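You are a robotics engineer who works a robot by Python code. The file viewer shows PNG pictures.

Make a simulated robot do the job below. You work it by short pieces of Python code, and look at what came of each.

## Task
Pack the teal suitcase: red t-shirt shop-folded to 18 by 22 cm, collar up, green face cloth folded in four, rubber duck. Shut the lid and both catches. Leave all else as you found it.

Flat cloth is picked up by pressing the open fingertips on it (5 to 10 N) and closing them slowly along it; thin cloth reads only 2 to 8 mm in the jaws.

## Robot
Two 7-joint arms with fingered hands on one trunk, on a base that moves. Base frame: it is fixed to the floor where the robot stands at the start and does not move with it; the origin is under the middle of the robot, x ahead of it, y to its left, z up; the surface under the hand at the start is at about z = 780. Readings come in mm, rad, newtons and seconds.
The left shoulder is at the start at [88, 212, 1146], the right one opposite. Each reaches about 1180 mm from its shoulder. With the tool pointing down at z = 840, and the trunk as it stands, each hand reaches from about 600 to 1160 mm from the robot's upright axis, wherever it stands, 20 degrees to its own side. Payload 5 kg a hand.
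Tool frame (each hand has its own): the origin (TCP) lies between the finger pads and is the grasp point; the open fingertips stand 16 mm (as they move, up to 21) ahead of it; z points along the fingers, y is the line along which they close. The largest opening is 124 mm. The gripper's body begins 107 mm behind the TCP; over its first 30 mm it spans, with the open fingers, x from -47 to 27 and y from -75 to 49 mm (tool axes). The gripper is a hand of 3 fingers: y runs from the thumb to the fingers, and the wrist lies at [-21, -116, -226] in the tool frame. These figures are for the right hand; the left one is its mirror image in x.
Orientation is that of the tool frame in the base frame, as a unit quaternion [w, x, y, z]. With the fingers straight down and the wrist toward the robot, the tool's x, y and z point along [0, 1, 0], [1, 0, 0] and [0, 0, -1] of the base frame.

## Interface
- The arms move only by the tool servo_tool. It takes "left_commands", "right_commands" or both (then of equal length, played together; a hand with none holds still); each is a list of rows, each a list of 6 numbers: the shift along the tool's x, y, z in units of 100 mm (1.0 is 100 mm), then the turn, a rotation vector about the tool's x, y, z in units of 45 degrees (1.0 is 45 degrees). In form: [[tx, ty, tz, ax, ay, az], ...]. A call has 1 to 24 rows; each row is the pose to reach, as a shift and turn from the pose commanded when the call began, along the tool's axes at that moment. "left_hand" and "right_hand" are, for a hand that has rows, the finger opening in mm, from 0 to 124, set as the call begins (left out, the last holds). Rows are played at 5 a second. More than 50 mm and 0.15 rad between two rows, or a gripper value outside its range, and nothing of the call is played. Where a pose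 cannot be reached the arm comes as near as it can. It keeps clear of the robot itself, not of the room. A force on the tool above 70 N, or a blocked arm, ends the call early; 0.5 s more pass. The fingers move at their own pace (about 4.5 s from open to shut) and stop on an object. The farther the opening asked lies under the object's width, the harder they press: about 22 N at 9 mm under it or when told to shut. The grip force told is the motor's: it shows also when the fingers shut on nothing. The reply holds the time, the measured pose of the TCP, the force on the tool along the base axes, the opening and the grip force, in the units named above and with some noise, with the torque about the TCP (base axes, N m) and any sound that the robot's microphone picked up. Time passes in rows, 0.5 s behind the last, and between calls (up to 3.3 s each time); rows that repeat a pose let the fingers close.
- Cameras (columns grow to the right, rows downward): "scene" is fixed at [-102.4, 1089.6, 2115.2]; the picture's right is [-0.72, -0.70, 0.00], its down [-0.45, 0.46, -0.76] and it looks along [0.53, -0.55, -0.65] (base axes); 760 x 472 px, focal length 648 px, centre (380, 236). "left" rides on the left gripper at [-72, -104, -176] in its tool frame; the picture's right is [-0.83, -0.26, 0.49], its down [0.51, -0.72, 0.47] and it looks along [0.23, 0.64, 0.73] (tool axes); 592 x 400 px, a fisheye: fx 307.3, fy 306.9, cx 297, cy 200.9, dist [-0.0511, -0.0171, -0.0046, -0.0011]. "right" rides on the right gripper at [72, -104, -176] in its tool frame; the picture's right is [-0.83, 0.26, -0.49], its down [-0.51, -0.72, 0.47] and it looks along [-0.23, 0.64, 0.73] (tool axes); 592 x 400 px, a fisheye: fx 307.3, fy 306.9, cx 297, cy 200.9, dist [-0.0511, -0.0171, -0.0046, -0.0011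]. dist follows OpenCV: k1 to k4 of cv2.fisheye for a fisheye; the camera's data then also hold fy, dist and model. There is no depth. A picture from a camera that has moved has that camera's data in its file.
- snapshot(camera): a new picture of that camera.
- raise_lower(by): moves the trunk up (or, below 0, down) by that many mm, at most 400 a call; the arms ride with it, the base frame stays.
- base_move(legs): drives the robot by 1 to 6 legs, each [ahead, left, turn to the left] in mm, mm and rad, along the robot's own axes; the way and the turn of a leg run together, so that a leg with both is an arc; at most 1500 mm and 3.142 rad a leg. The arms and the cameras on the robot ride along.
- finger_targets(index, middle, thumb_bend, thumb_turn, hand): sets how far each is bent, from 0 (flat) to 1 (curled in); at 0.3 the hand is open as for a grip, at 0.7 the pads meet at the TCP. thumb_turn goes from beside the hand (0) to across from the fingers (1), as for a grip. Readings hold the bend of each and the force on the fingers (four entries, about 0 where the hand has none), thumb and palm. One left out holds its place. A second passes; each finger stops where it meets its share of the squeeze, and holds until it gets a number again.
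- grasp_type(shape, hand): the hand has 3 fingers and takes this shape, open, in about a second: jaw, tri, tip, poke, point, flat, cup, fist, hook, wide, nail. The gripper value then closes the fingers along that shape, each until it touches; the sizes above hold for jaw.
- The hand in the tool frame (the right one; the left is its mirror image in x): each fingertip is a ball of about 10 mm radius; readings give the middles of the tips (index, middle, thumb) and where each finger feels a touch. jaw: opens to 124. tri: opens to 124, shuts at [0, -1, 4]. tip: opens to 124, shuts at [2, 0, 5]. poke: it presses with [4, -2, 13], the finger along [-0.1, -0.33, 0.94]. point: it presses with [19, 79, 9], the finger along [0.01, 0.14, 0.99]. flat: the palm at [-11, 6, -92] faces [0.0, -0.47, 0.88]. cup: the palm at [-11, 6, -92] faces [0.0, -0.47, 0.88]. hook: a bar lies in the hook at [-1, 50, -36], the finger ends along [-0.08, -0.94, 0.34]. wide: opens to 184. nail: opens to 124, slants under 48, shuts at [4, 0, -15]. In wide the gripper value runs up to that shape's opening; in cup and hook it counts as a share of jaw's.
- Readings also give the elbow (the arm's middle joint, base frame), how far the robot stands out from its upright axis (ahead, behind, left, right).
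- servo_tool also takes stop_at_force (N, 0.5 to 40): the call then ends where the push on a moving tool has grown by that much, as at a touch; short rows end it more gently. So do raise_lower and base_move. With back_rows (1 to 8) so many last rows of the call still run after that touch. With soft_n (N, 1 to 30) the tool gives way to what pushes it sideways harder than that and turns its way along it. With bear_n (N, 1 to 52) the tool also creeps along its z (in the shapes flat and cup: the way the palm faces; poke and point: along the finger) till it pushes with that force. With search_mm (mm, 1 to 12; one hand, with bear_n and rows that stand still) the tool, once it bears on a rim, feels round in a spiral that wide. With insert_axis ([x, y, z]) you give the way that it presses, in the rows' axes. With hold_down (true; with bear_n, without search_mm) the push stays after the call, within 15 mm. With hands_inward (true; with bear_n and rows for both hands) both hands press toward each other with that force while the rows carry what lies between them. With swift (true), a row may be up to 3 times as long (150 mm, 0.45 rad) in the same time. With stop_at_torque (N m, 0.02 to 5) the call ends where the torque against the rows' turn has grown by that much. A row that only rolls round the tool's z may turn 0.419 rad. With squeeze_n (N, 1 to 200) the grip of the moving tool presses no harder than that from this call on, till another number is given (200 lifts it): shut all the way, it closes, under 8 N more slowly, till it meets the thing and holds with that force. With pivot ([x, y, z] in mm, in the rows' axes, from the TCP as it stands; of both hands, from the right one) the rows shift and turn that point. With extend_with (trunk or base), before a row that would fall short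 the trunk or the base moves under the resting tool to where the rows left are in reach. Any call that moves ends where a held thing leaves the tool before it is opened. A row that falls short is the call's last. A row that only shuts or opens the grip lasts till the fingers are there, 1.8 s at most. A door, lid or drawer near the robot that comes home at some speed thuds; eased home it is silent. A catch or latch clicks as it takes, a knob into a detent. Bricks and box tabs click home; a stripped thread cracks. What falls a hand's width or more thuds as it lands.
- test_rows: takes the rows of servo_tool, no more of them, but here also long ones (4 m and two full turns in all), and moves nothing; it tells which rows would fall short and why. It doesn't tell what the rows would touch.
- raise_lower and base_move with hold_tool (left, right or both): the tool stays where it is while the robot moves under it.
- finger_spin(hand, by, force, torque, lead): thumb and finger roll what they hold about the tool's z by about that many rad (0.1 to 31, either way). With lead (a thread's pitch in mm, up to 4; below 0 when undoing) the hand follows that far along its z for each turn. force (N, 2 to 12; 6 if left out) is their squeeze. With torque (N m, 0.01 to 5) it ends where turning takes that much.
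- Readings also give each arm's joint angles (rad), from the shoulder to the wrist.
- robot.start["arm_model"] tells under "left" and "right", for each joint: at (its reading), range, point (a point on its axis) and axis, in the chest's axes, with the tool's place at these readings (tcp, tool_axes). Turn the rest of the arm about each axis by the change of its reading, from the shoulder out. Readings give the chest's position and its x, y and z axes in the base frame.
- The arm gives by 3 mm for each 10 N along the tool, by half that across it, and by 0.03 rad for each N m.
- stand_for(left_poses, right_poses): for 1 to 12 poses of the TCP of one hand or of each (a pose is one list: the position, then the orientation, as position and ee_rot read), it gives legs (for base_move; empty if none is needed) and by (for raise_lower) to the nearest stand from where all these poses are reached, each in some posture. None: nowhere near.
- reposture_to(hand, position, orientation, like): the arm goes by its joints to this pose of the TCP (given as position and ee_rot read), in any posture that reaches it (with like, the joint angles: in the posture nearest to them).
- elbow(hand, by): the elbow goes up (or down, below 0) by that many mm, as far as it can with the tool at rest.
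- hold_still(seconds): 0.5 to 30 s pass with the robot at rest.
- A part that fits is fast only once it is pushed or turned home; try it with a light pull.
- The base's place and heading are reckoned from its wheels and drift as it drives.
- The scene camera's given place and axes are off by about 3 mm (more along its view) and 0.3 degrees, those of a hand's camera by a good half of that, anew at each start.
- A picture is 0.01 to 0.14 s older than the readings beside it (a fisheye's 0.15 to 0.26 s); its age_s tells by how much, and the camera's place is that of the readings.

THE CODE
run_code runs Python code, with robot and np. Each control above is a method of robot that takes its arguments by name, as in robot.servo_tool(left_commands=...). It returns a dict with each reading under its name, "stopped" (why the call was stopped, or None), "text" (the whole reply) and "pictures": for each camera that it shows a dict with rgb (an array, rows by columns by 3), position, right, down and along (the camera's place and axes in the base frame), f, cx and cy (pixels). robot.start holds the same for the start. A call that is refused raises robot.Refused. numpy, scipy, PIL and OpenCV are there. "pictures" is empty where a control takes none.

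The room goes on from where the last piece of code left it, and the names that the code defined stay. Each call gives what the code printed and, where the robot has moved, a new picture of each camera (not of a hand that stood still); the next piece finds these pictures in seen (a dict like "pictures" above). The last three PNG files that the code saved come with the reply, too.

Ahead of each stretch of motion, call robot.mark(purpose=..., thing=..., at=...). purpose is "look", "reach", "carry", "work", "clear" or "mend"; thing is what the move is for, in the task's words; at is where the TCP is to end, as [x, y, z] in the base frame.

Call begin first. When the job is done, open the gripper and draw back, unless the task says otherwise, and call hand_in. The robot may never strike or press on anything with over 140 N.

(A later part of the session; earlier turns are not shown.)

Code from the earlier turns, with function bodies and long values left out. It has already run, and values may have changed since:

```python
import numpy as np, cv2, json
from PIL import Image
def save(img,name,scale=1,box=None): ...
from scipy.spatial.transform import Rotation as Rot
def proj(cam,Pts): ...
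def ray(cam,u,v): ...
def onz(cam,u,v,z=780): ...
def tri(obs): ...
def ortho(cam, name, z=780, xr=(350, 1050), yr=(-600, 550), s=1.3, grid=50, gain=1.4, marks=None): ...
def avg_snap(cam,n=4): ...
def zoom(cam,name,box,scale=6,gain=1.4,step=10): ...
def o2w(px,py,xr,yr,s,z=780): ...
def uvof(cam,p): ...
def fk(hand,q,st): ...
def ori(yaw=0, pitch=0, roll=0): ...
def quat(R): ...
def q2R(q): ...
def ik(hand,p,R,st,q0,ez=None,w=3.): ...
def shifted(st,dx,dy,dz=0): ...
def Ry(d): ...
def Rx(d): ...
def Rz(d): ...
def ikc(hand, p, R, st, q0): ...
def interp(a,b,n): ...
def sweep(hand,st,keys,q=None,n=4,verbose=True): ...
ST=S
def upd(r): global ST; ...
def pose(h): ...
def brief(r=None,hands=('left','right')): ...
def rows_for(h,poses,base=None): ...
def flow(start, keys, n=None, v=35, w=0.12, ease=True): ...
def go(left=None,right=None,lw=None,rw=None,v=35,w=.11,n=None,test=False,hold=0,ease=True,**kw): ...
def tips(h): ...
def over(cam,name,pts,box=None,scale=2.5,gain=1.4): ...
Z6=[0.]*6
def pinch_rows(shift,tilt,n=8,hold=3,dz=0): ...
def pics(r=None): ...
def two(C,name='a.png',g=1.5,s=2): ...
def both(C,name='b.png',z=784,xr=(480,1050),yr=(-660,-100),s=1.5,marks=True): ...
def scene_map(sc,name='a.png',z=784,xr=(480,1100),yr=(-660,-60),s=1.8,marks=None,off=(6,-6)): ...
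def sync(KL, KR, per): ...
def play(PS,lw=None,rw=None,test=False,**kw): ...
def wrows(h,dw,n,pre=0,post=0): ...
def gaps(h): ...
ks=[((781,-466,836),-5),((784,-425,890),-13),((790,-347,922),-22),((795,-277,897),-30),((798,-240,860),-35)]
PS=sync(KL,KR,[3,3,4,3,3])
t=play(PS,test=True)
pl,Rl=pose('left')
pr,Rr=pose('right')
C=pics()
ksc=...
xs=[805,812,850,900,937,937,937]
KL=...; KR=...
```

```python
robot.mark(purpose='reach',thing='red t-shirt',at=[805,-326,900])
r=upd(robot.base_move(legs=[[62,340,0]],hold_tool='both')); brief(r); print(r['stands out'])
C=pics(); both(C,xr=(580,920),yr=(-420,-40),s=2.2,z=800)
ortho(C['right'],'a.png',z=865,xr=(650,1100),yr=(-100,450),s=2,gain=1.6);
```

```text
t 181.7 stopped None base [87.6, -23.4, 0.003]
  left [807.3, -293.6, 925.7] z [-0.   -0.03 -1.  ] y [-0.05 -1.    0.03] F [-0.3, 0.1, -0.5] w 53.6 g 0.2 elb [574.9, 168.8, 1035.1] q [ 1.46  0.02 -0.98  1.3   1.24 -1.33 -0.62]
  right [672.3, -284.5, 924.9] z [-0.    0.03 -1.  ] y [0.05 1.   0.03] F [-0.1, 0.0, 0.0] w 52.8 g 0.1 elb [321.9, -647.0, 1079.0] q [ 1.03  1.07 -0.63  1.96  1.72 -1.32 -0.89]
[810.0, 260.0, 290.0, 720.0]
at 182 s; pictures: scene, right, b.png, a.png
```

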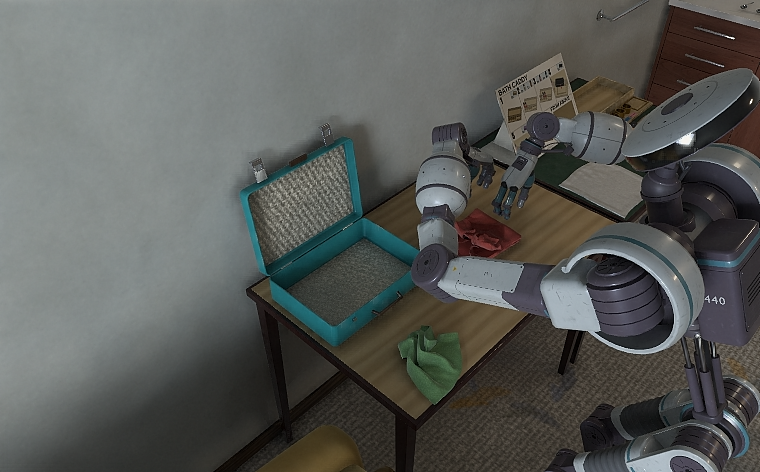

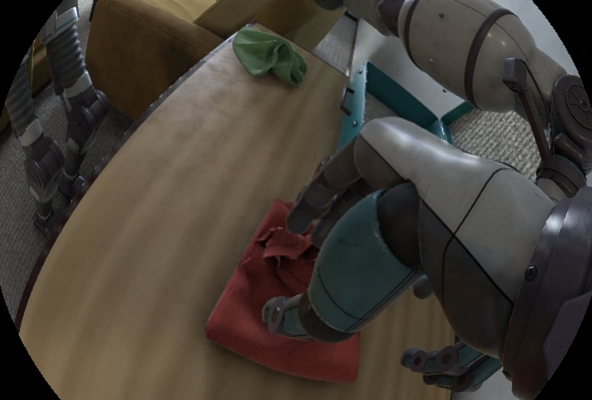

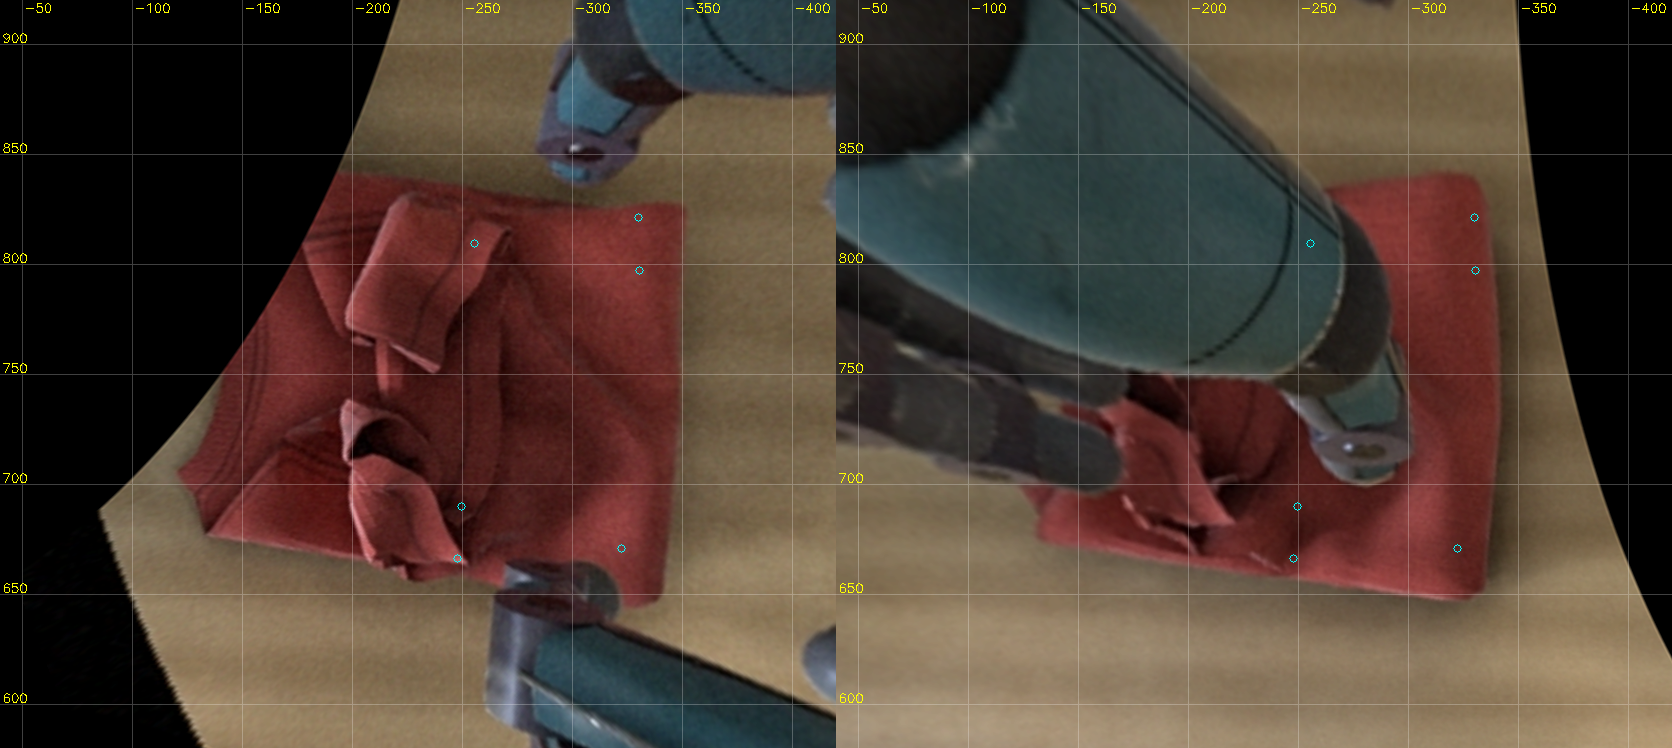

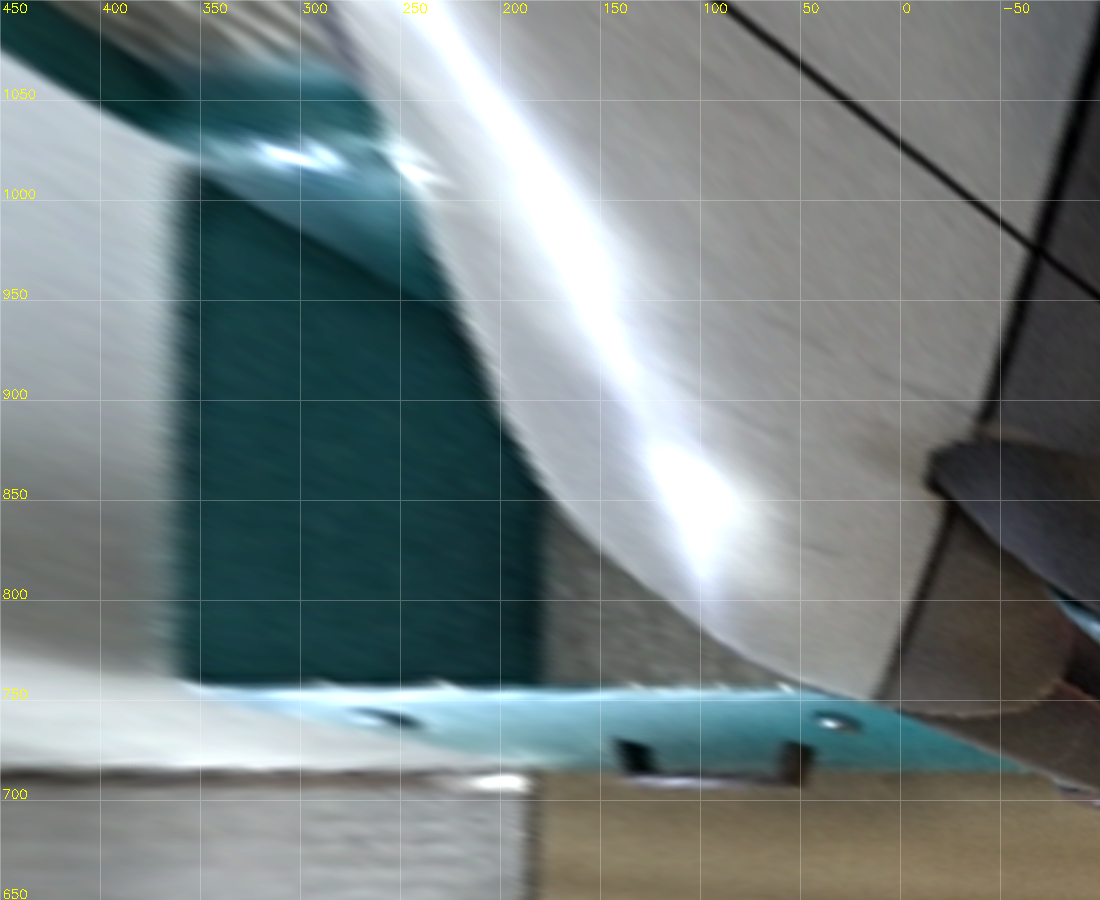

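```python
robot.mark(purpose='reach',thing='red t-shirt',at=[801,-329,800])
RL=ori(-93,-2.5); RR=ori(87,6)
r=go(left=[((802,-326,860),RL),((801,-329,810),RL)],right=[((674,-314,860),RR),((674,-317,810),RR)],lw=42,rw=42,n=7)
r=upd(robot.servo_tool(left_commands=[Z6]*6,right_commands=[Z6]*6,bear_n=6)); brief(r)
C=pics(); two(C,s=2.2); print(tips('left'),tips('right'))
```

```text
t 184.3 stopped None base [87.6, -23.3, 0.003]
  left [800.4, -327.9, 810.0] z [ 0.    0.04 -1.  ] y [-0.05 -1.   -0.04] F [-0.2, 0.0, 0.0] w 42.2 g 0.1 elb [571.0, 138.0, 1031.0] q [ 1.46 -0.03 -1.2   1.12  1.28 -1.15 -0.67]
  right [674.6, -316.5, 810.0] z [ 0.01  0.1  -0.99] y [0.05 0.99 0.1 ] F [-0.4, -0.2, 0.4] w 42.0 g 0.0 elb [286.9, -642.8, 1047.0] q [ 0.85  1.06 -0.62  1.81  1.76 -1.18 -1.16]
t 186.0 stopped None base [87.6, -23.3, 0.003]
  left [800.6, -327.7, 802.6] z [ 0.    0.05 -1.  ] y [-0.05 -1.   -0.05] F [0.3, 0.1, 4.9] w 40.1 g 0.1 elb [569.0, 136.0, 1028.9] q [ 1.46 -0.04 -1.2   1.1   1.27 -1.14 -0.68]
  right [673.5, -316.0, 801.9] z [ 0.01  0.11 -0.99] y [0.05 0.99 0.11] F [0.6, -0.4, 3.0] w 42.4 g 0.2 elb [286.0, -641.9, 1043.9] q [ 0.84  1.05 -0.62  1.8   1.76 -1.18 -1.17]
[[ 791.88 -356.86  796.34]
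 [ 815.1  -359.06  795.87]
 [ 801.66 -295.27  800.19]] [[ 667.94 -284.45  800.64]
 [ 689.57 -286.42  801.02]
 [ 671.75 -348.02  795.2 ]]
at 186 s; pictures: scene, right, left, a.png
```

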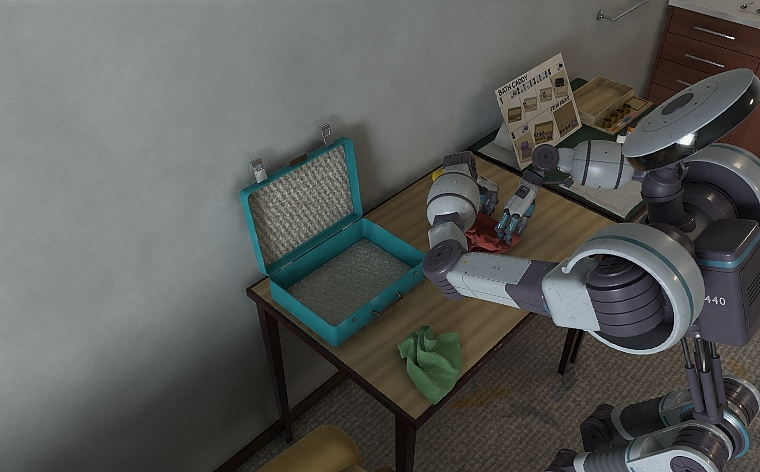

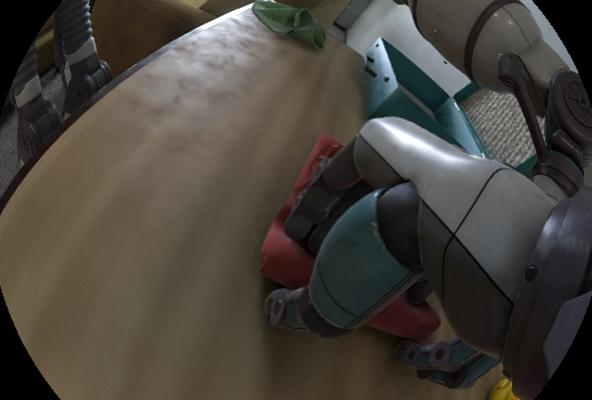

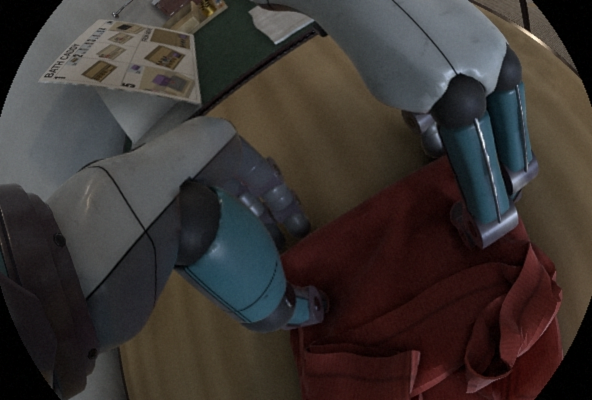

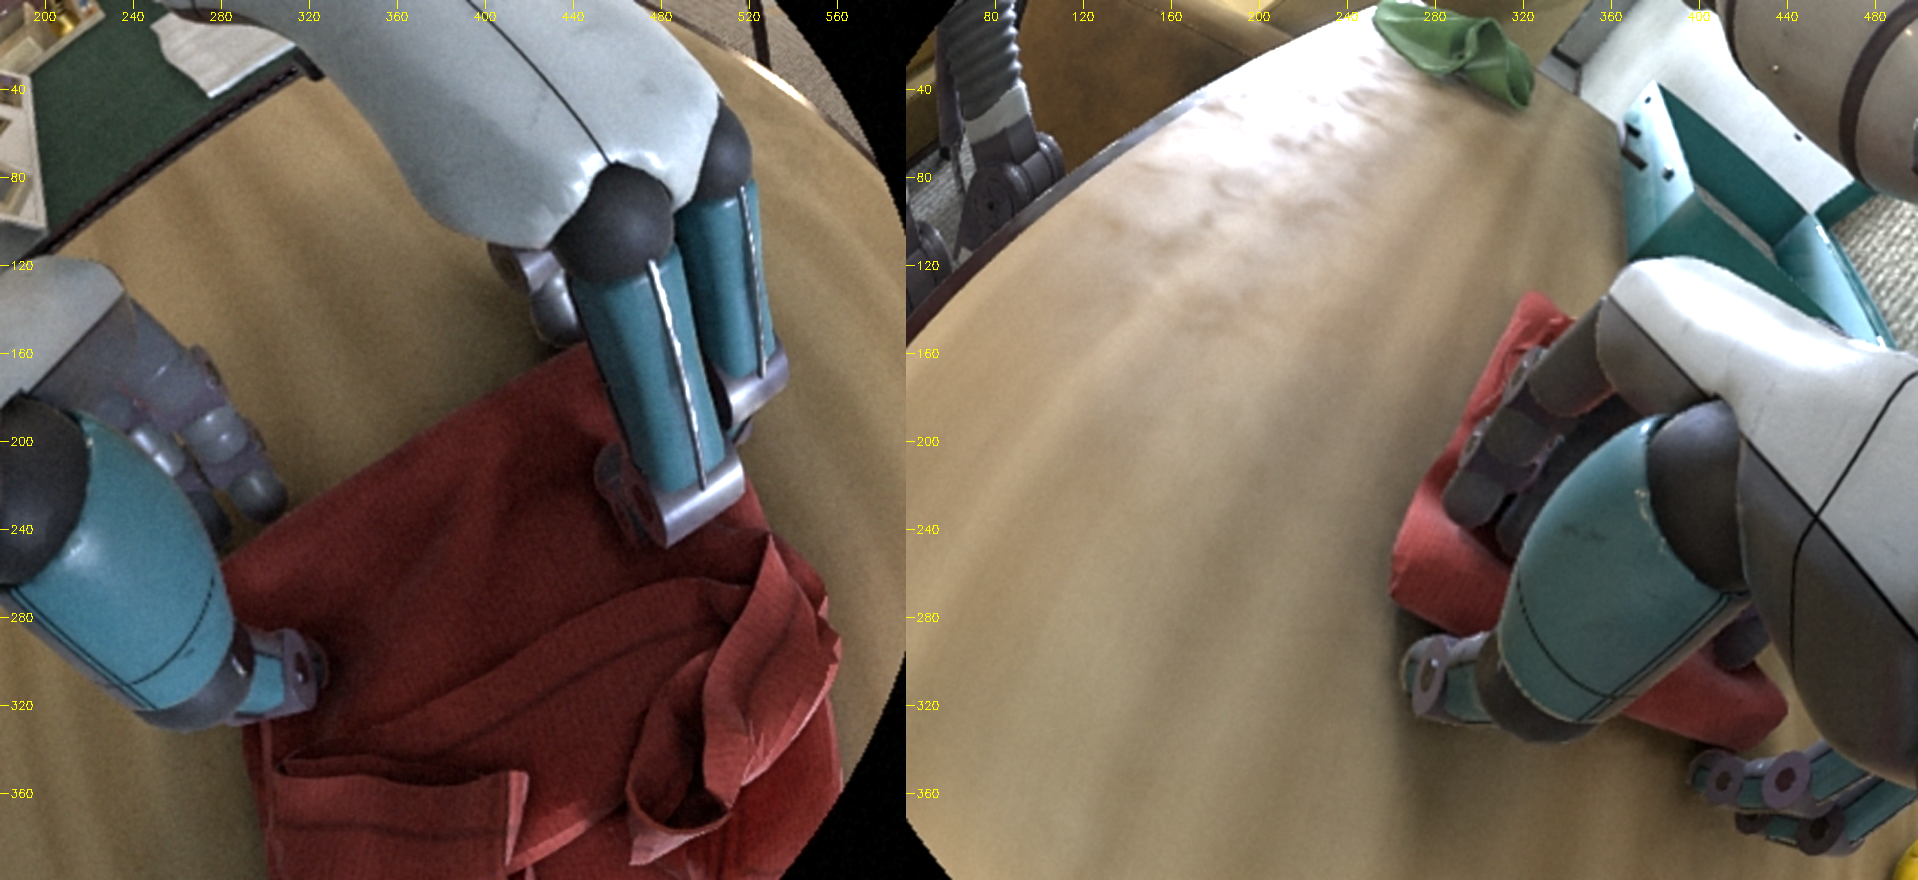

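```python
robot.mark(purpose='work',thing='red t-shirt',at=[801,-312,801])
r=upd(robot.servo_tool(left_commands=pinch_rows(0,-2,2,1),right_commands=pinch_rows(0,1.5,2,1),bear_n=8)); brief(r)
r=upd(robot.servo_tool(left_commands=pinch_rows(-13,0,6,4),right_commands=pinch_rows(14,0,6,4),left_hand=0,right_hand=0,bear_n=8)); brief(r); print(gaps('left'),gaps('right'))
C=pics(); two(C,s=2.2); print(tips('left'),tips('right'))
```

```text
t 187.2 stopped None base [87.5, -23.3, 0.003]
  left [800.2, -327.9, 799.9] z [ 0.01  0.09 -1.  ] y [-0.05 -0.99 -0.09] F [0.0, 0.3, 6.2] w 41.2 g 0.1 elb [570.9, 127.9, 1034.1] q [ 1.47 -0.05 -1.22  1.09  1.25 -1.16 -0.66]
  right [673.3, -316.0, 801.8] z [ 0.01  0.13 -0.99] y [0.06 0.99 0.13] F [-0.2, -1.0, 7.6] w 42.4 g 0.1 elb [283.9, -642.0, 1042.0] q [ 0.83  1.05 -0.61  1.79  1.78 -1.17 -1.19]
   > right_touch: [-, -, [5.1, -35.6, 16.0]]
t 189.7 stopped None base [87.6, -23.3, 0.003]
  left [800.3, -314.7, 801.2] z [ 0.01  0.08 -1.  ] y [-0.05 -1.   -0.08] F [-0.6, 0.7, 7.0] w 1.3 g 21.7 elb [571.0, 141.8, 1031.0] q [ 1.46 -0.02 -1.21  1.12  1.25 -1.17 -0.66]
  right [674.5, -300.1, 803.1] z [ 0.01  0.14 -0.99] y [0.05 0.99 0.14] F [0.5, 2.8, 9.3] w 0.0 g 22.1 elb [288.9, -637.0, 1035.9] q [ 0.84  1.03 -0.62  1.81  1.76 -1.16 -1.16]
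[ 5.9 10.2] [ 6.5 11.6]
[[ 791.43 -318.48  795.18]
 [ 816.38 -320.15  795.5 ]
 [ 800.8  -297.04  799.94]] [[ 665.18 -293.01  797.7 ]
 [ 691.01 -291.16  799.47]
 [ 674.61 -315.67  797.24]]
at 190 s; pictures: scene, right, left, a.png
```

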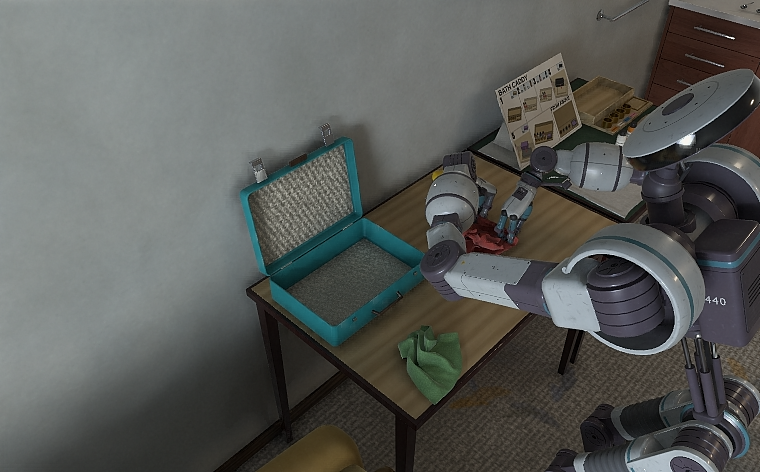

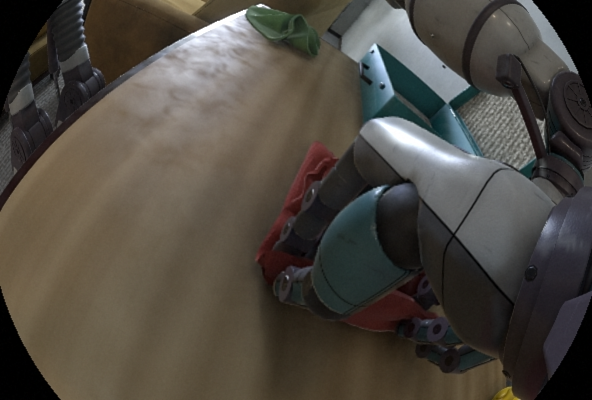

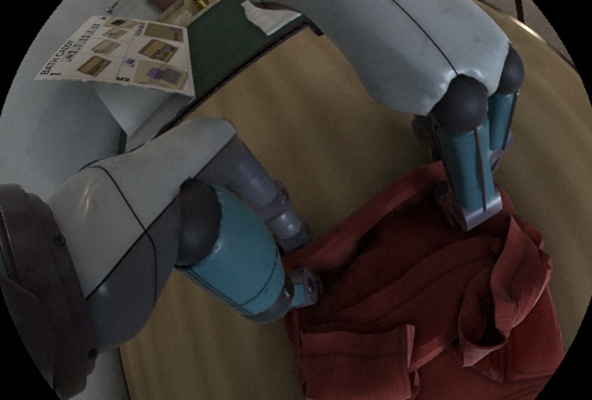

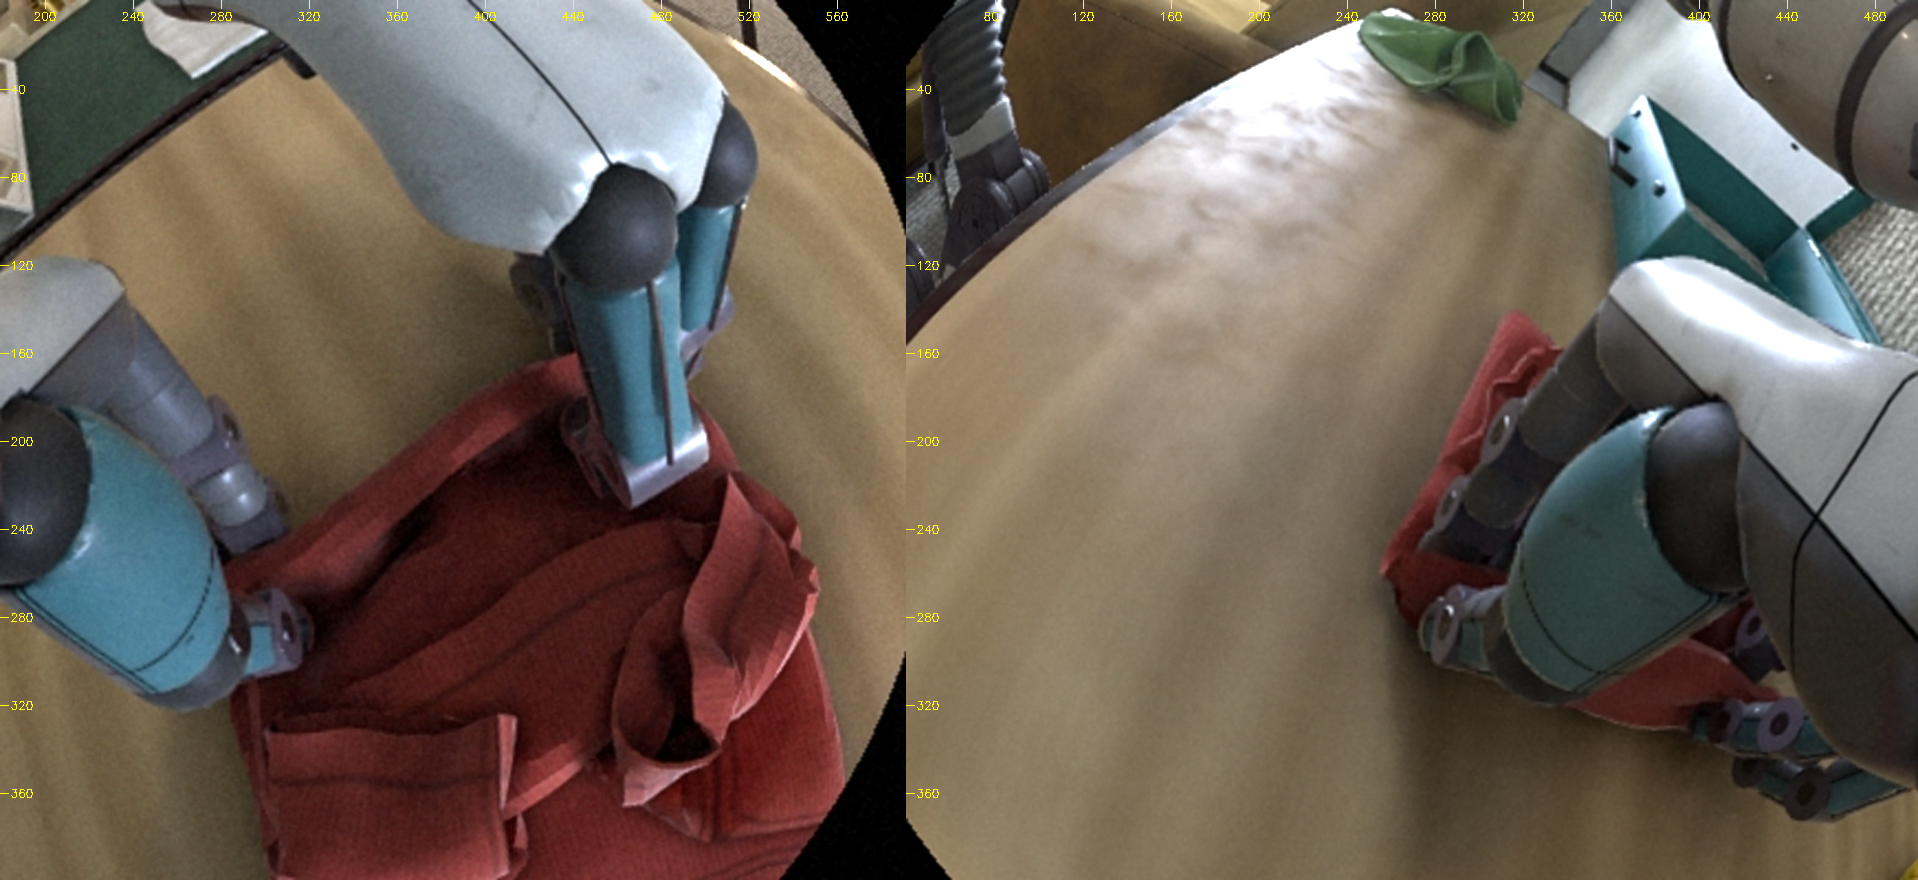

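```python
print(pose('left'), pose('right'))
```

```text
(array([ 800.3, -314.7,  801.2]), array([[ 1.  , -0.05,  0.01],
       [-0.05, -1.  ,  0.08],
       [ 0.01, -0.08, -1.  ]])) (array([ 674.5, -300.1,  803.1]), array([[-1.  ,  0.05,  0.01],
       [ 0.05,  0.99,  0.14],
       [-0.  ,  0.14, -0.99]]))
at 190 s; pictures: none, as the robot has not moved
```

```python
C=pics(); sc=robot.snapshot(camera='scene')['pictures']['scene']
Image.fromarray(np.hstack([C['left']['rgb'],C['right']['rgb']])).save('a.png')
zoom(sc,'b.png',(180,100,560,400),3,1.4,20)
scene_map(sc,'c.png',z=784,xr=(420,1130),yr=(-660,450),s=1.1)
print(ST.keys())
print(sc['age_s'] if 'age_s' in sc else None)
```

```text
dict_keys(['stopped', 'text', 'time_s', 'left_position', 'left_ee_rot', 'left_wrist_force', 'left_ft_torque', 'left_width', 'left_gripper_force', 'left_shape', 'left_bend', 'left_finger forces', 'left_fingertips', 'left_joint angles', 'left_elbow', 'right_position', 'right_ee_rot', 'right_wrist_force', 'right_ft_torque', 'right_width', 'right_gripper_force', 'right_shape', 'right_bend', 'right_finger forces', 'right_fingertips', 'right_joint angles', 'right_elbow', 'trunk travel left (down, up)', 'robot x, y, heading', 'stands out', 'chest position', 'chest axes', 'pictures', 'arm_model', "left joints allow a turn about the tool's z of", "right joints allow a turn about the tool's z of", 'left_mean force', 'right_mean force', 'left_touch', 'right_touch'])
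0.021
at 190 s; pictures: a.png, b.png, c.png
```

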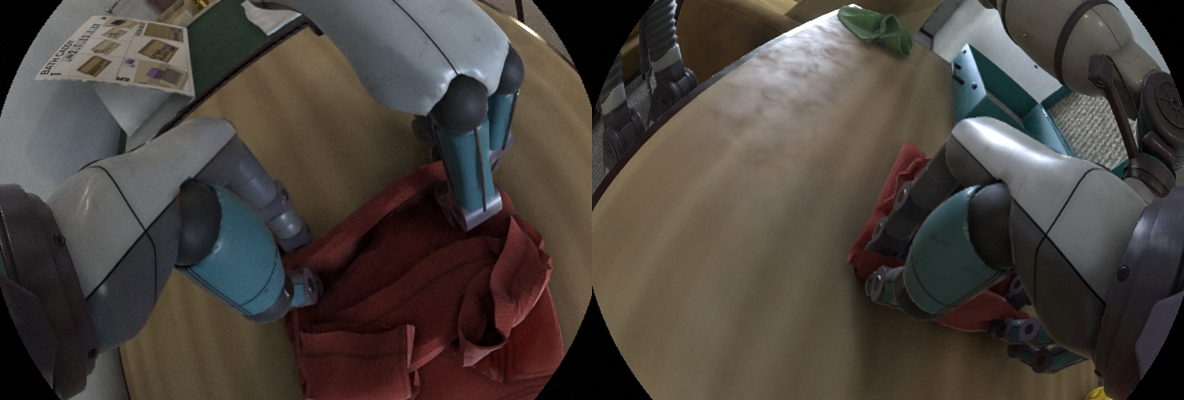

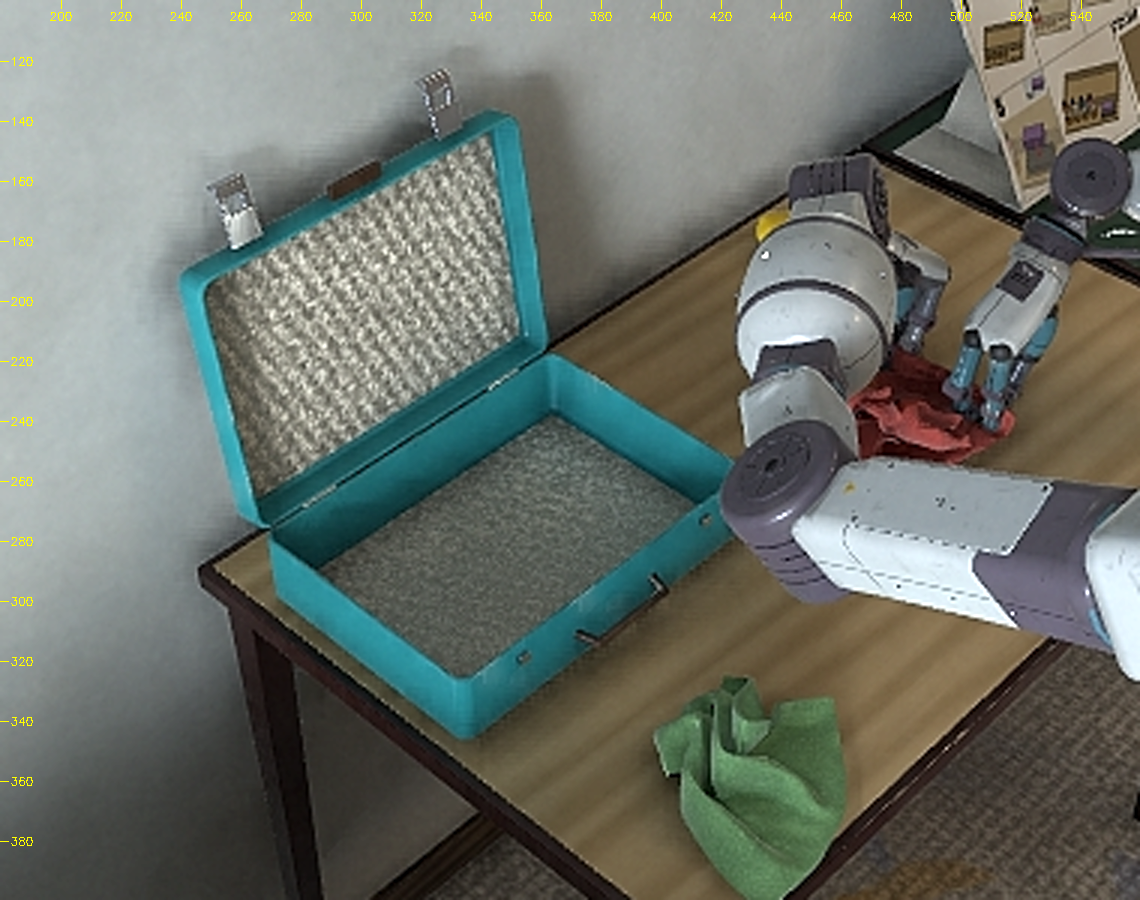

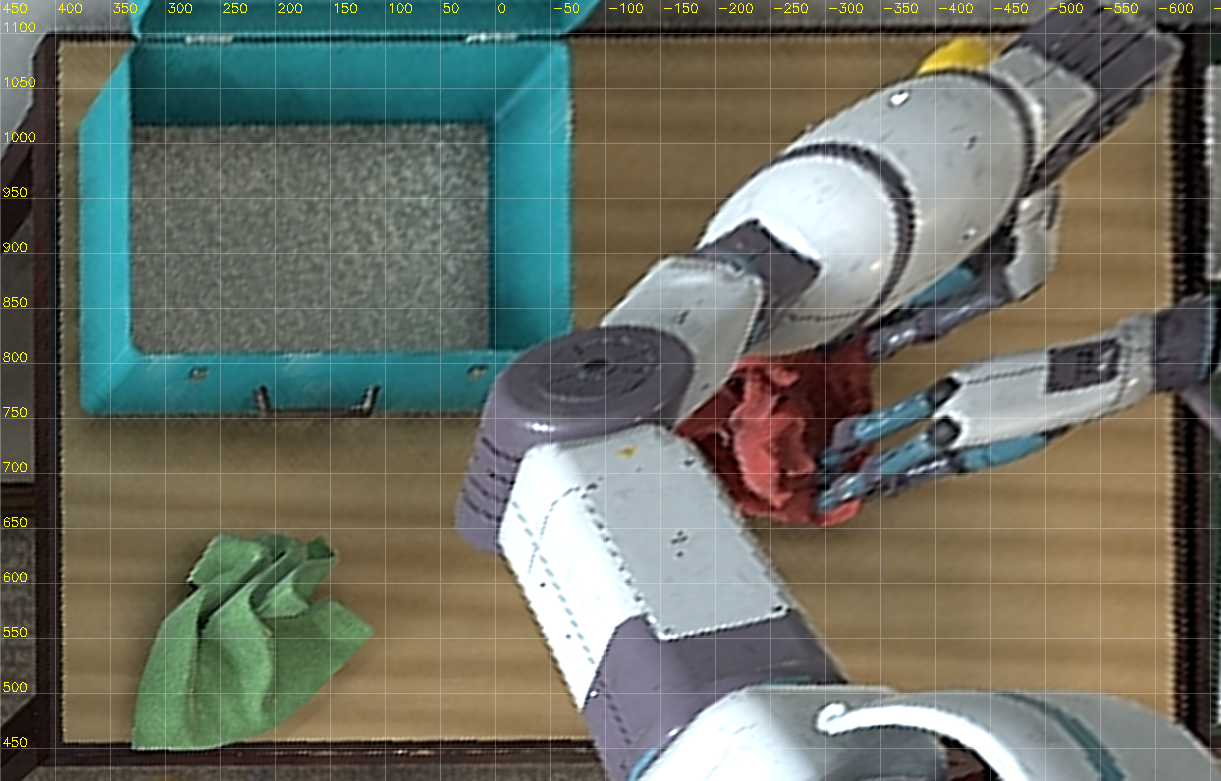

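```python
LOG=[]
def play(PS,lw=None,rw=None,test=False,cuts=None,**kw):
    N=len(list(PS.values())[0])
    if test:
        idx=np.unique(np.linspace(0,N-1,min(N,24)).round().astype(int))
        t=robot.test_rows(**{h+'_commands':rows_for(h,[PS[h][i] for i in idx]) for h in PS})['text']; print(N,t); return t
    if cuts is None:
        nc=int(np.ceil(N/24)); cuts=np.linspace(0,N,nc+1).round().astype(int)
    base={h:None for h in PS}
    for a,b in zip(cuts[:-1],cuts[1:]):
        args={h+'_commands':rows_for(h,PS[h][a:b],base[h]) for h in PS}
        if a==0:
            if lw is not None: args['left_hand']=lw
            if rw is not None: args['right_hand']=rw
        r=upd(robot.servo_tool(**args,**kw)); base={h:PS[h][b-1] for h in PS}; LOG.append(r)
        if r['stopped']: break
    brief(r,tuple(PS)); return r
def steps(PS):
    for h in PS:
        P=[pose(h)]+PS[h]
        d=[np.linalg.norm(b[0]-a[0]) for a,b in zip(P[:-1],P[1:])]; w=[np.linalg.norm(Rot.from_matrix(a[1].T@b[1]).as_rotvec()) for a,b in zip(P[:-1],P[1:])]
        print(h,len(d),'max step %.0f mm %.3f rad'%(max(d),max(w)))
keys=[((803,-309,830),0,2),((812,-278,920),0,4),((850,-198,1055),0,5),((900,-108,1112),-5,4),((937,28,1105),-10,6),((937,48,1005),-15,5),((937,125,925),-20,5),((937,220,843),-25,6)]
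KL=[(k,Rx(a)@ori(-90)) for k,a,n in keys]; KR=[((k[0]-128,k[1]+10,k[2]+1),Rx(a)@ori(90)) for k,a,n in keys]
KL[0]=((802,-309,830),pose('left')[1]); KR[0]=((675.5,-296,832),pose('right')[1])
PS=sync(KL,KR,[n for k,a,n in keys]); steps(PS); play(PS,test=True)
sweep('left',ST,KL); sweep('right',ST,KR)
```

```text
left 37 max step 35 mm 0.024 rad
right 37 max step 35 mm 0.037 rad
37 every row is in reach
left fingertips at the last pose, as now bent (base frame): [[930.0, 214.0, 834.0], [955.0, 214.0, 834.0], [939.0, 236.0, 826.0]]
right fingertips at the last pose, as now bent (base frame): [[800.0, 232.0, 829.0], [825.0, 235.0, 828.0], [810.0, 213.0, 840.0]]
   left [ 802 -309  830] [ 1.49 -0.01 -1.2   1.16  1.27 -1.2  -0.63] err 0 marg 0.39 j2 elbow [ 576.  151. 1042.]
   left [ 812 -278  920] [ 1.53  0.09 -1.11  1.31  1.32 -1.25 -0.55] err 0 marg 0.49 j2 elbow [ 588.  197. 1062.]
   left [ 850 -198 1055] [ 1.67  0.18 -1.    1.34  1.45 -1.41 -0.56] err 0 marg 0.58 j2 elbow [ 610.  243. 1130.]
   left [ 900 -108 1112] [ 1.71  0.27 -0.89  1.26  1.57 -1.47 -0.71] err 0 marg 0.54 j6 elbow [ 609.  288. 1152.]
   left [ 937   28 1105] [ 1.67  0.41 -0.79  1.18  1.69 -1.53 -0.92] err 0 marg 0.48 j6 elbow [ 586.  356. 1143.]
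   left [ 937   48 1005] [ 1.52  0.44 -0.76  1.16  1.71 -1.44 -1.07] err 0 marg 0.57 j6 elbow [ 557.  371. 1083.]
   left [937 125 925] [ 1.41  0.5  -0.69  1.05  1.8  -1.45 -1.29] err 0 marg 0.56 j6 elbow [ 526.  396. 1048.]
   left [937 220 843] [ 1.38  0.5  -0.64  0.77  1.87 -1.54 -1.59] err 0 marg 0.46 j6 elbow [ 518.  401. 1038.]
   right [ 676. -296.  832.] [ 0.87  1.05 -0.61  1.84  1.77 -1.19 -1.12] err 0 marg 0.67 j4 elbow [ 292. -640. 1046.]
   right [ 684 -268  921] [ 1.08  1.01 -0.66  1.93  1.68 -1.37 -0.89] err 0 marg 0.58 j4 elbow [ 345. -628. 1066.]
   right [ 722 -188 1056] [ 1.37  0.83 -0.69  1.91  1.69 -1.54 -0.65] err 0 marg 0.46 j6 elbow [ 448. -572. 1088.]
   right [ 772  -98 1113] [ 1.59  0.6  -0.81  1.75  1.6  -1.65 -0.53] err 0 marg 0.36 j6 elbow [ 542. -482. 1125.]
   right [ 809   38 1106] [ 1.7   0.33 -0.95  1.55  1.46 -1.65 -0.46] err 0 marg 0.36 j6 elbow [ 603. -361. 1150.]
   right [ 809   58 1006] [ 1.63  0.29 -1.05  1.52  1.35 -1.59 -0.48] err 0 marg 0.42 j6 elbow [ 596. -344. 1112.]
   right [809 135 926] [ 1.6   0.13 -1.17  1.36  1.24 -1.53 -0.47] err 0 marg 0.47 j6 elbow [ 601. -267. 1094.]
   right [809 230 844] [ 1.59 -0.1  -1.27  1.05  1.14 -1.45 -0.5 ] err 0 marg 0.30 j2 elbow [ 591. -153. 1086.]
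at 190 s; pictures: scene
```

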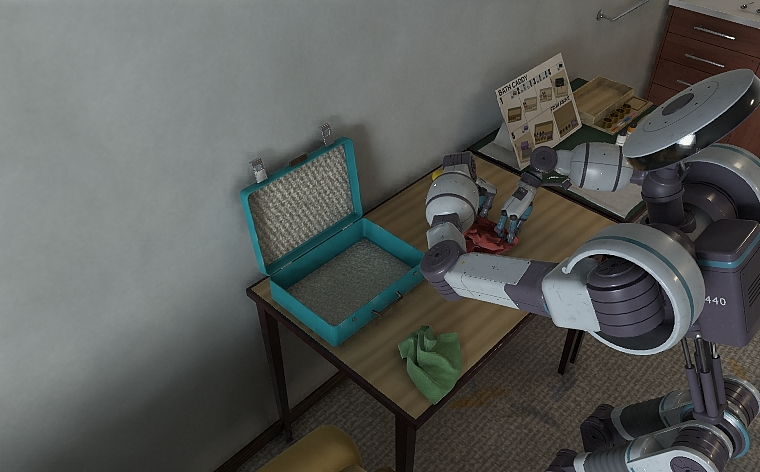

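```python
robot.mark(purpose='carry',thing='red t-shirt',at=[937,220,843])
LOG=[]; r=play(PS,cuts=[0,21,37]); print(gaps('left'),gaps('right'))
for x in LOG: print(x['left_position'],x['left_width'],x['left_gripper_force'],x['right_position'],x['right_width'],x['right_gripper_force'],list(x['pictures']))
P0=LOG[0]['pictures']
Image.fromarray(np.hstack([P0['left']['rgb'],P0['right']['rgb']])).save('a.png')
zoom(P0['scene'],'b.png',(220,80,480,360),3,1.4,20)
```

```text
t 198.2 stopped None base [87.6, -23.2, 0.003]
  left [939.7, 221.0, 836.0] z [-0.01 -0.42 -0.91] y [ 0.   -0.91  0.42] F [0.1, -0.6, -0.2] w 0.0 g 22.2 elb [521.9, 396.0, 1037.8] q [ 1.38  0.49 -0.64  0.74  1.86 -1.55 -1.61]
  right [809.4, 229.3, 837.2] z [-0.01 -0.43 -0.9 ] y [-0.    0.9  -0.43] F [0.9, -0.4, 0.4] w 0.0 g 22.0 elb [602.2, -158.0, 1108.3] q [ 1.65 -0.09 -1.39  1.04  1.26 -1.38 -0.48]
[5.9 9.9] [6.  8.5]
[940.5, 29.8, 1098.9] 0.0 22.0 [810.3, 38.9, 1099.9] 0.0 21.9 []
[939.7, 221.0, 836.0] 0.0 22.2 [809.4, 229.3, 837.2] 0.0 22.0 []
Traceback (most recent call last):
  File "code64", line 5, in <module>
    Image.fromarray(np.hstack([P0['left']['rgb'],P0['right']['rgb']])).save('a.png')
                               ~~^^^^^^^^
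KeyError: 'left'
at 198 s; pictures: scene, right, left
```

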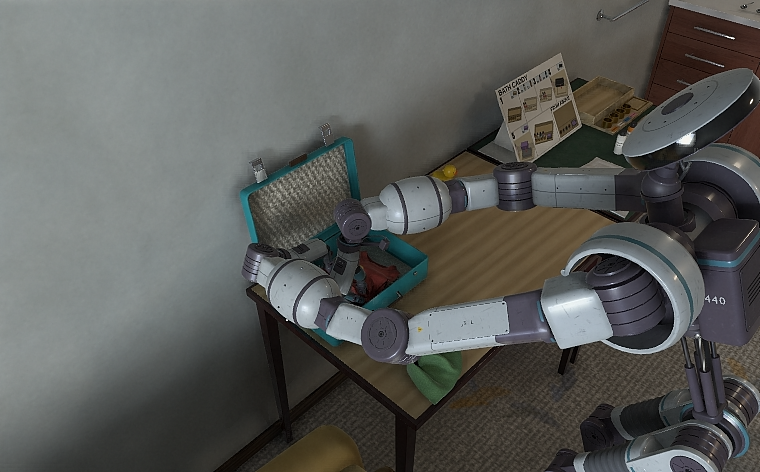

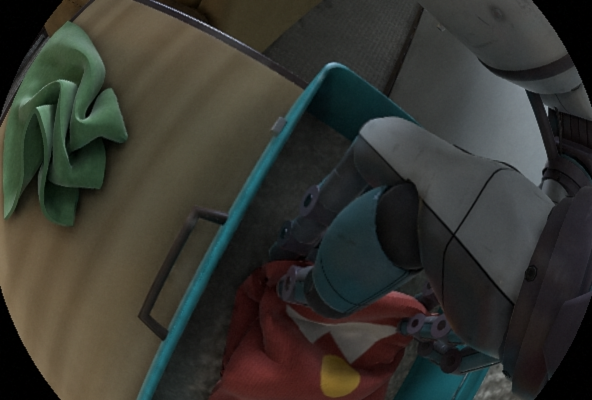

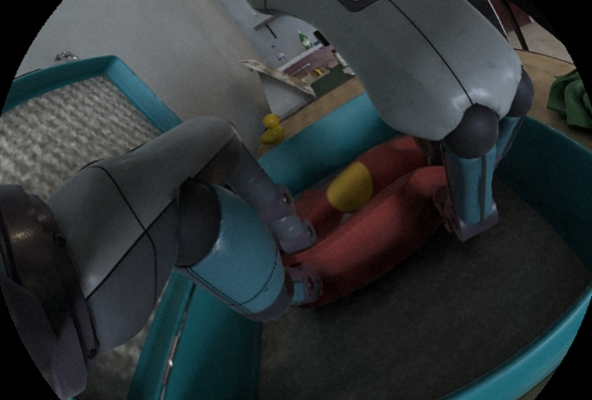

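```python
sc=avg_snap('scene',4); C=pics()
zoom(sc,'a.png',(320,220,440,340),8,1.8,10)
scene_map(sc,'b.png',z=795,xr=(720,1060),yr=(-40,400),s=2.2)
both(C,'c.png',z=800,xr=(720,1060),yr=(-20,380),s=1.8)
```

```text
at 203 s; pictures: a.png, b.png, c.png
```

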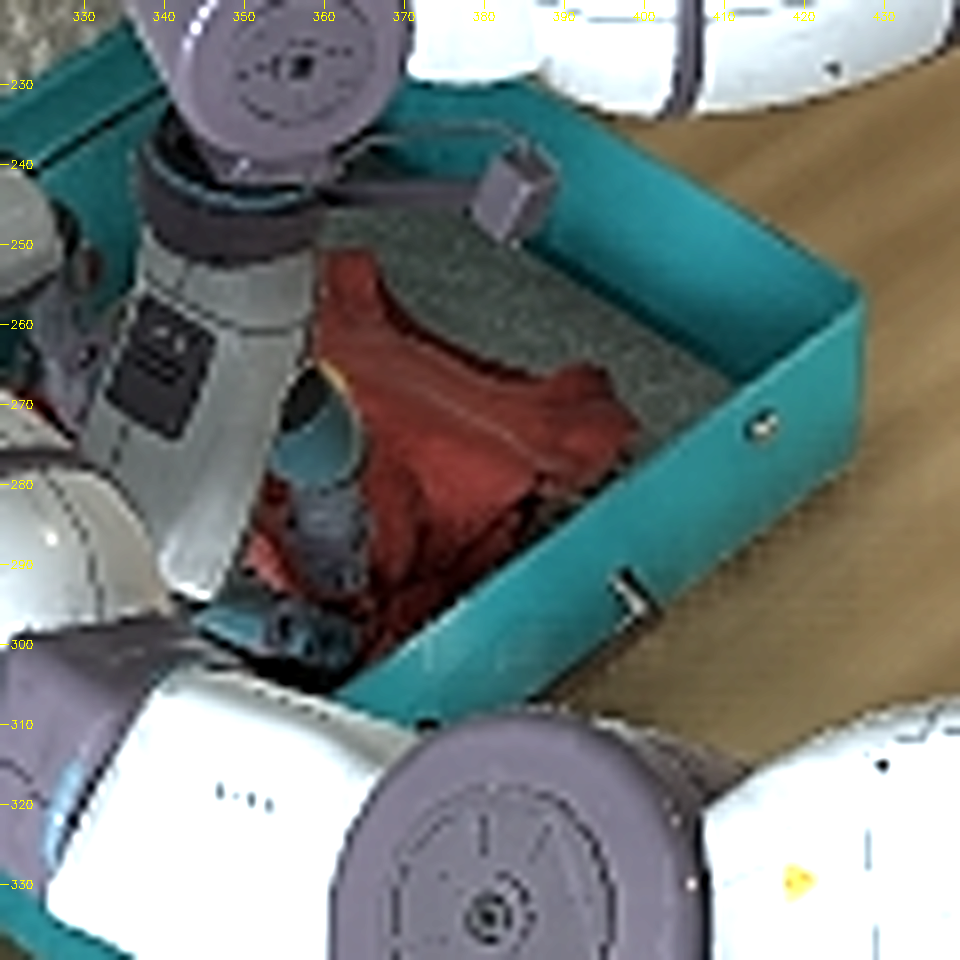

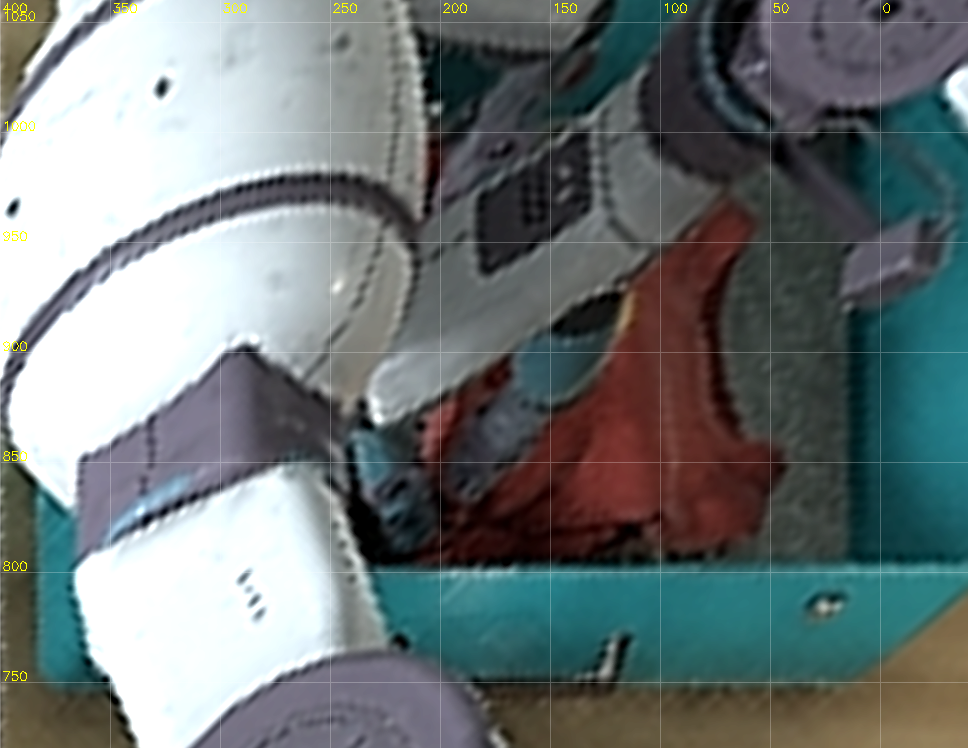

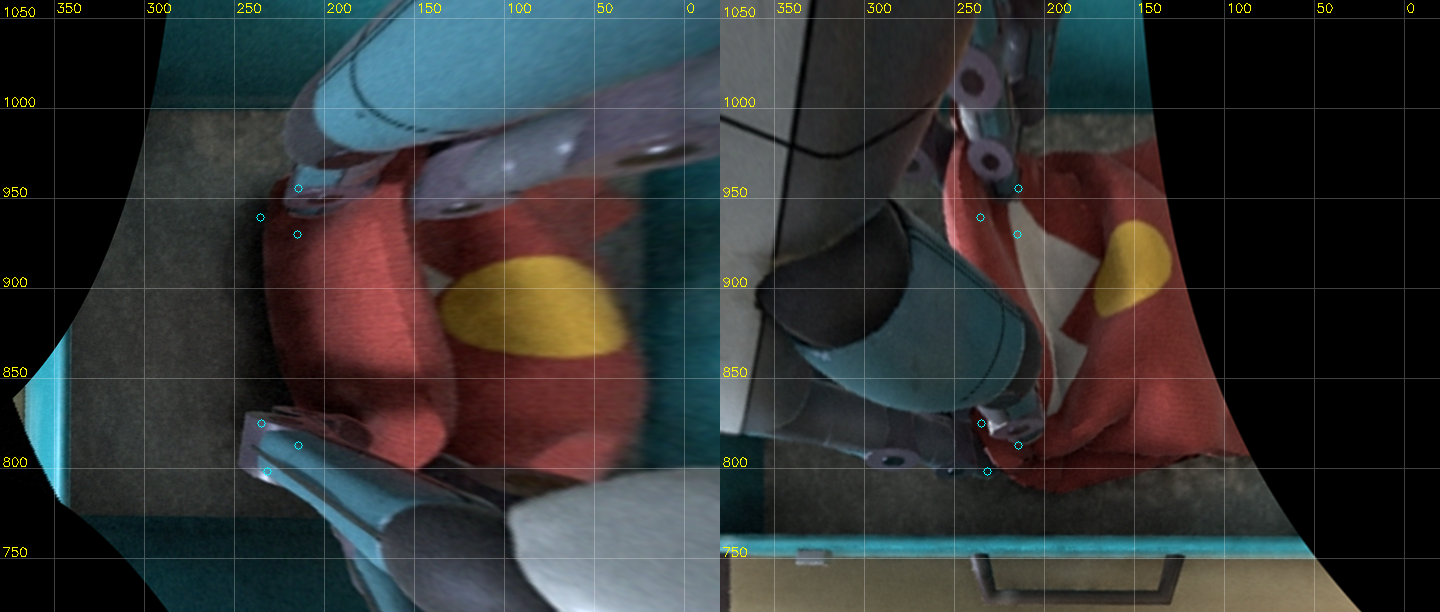

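```python
robot.mark(purpose='carry',thing='red t-shirt',at=[940,254,822])
r=go(left=[((940,254,822),Rx(-20)@ori(-90))],right=[((809,263,823),Rx(-25)@ori(90))],n=6,stop_at_force=8); print(gaps('left'),gaps('right'))
sc=avg_snap('scene',3); C=pics()
zoom(sc,'a.png',(300,220,440,340),7,1.8,10)
scene_map(sc,'b.png',z=795,xr=(720,1060),yr=(-40,400),s=2.2)
both(C,'c.png',z=800,xr=(720,1060),yr=(-20,380),s=1.8)
```

```text
t 205.1 stopped None base [87.6, -23.3, 0.003]
  left [939.4, 254.0, 822.0] z [ 0.   -0.34 -0.94] y [ 0.   -0.94  0.34] F [-0.5, -0.4, 0.4] w 0.0 g 22.5 elb [521.7, 404.0, 1045.9] q [ 1.4   0.52 -0.66  0.72  1.81 -1.56 -1.64]
  right [808.6, 262.8, 823.0] z [-0.   -0.42 -0.91] y [ 0.    0.91 -0.42] F [0.2, 0.5, 0.4] w 0.0 g 21.5 elb [597.1, -121.9, 1117.0] q [ 1.67 -0.17 -1.45  0.93  1.3  -1.32 -0.49]
[5.9 9.9] [6.  8.5]
at 205 s; pictures: scene, right, left, a.png, b.png, c.png
```

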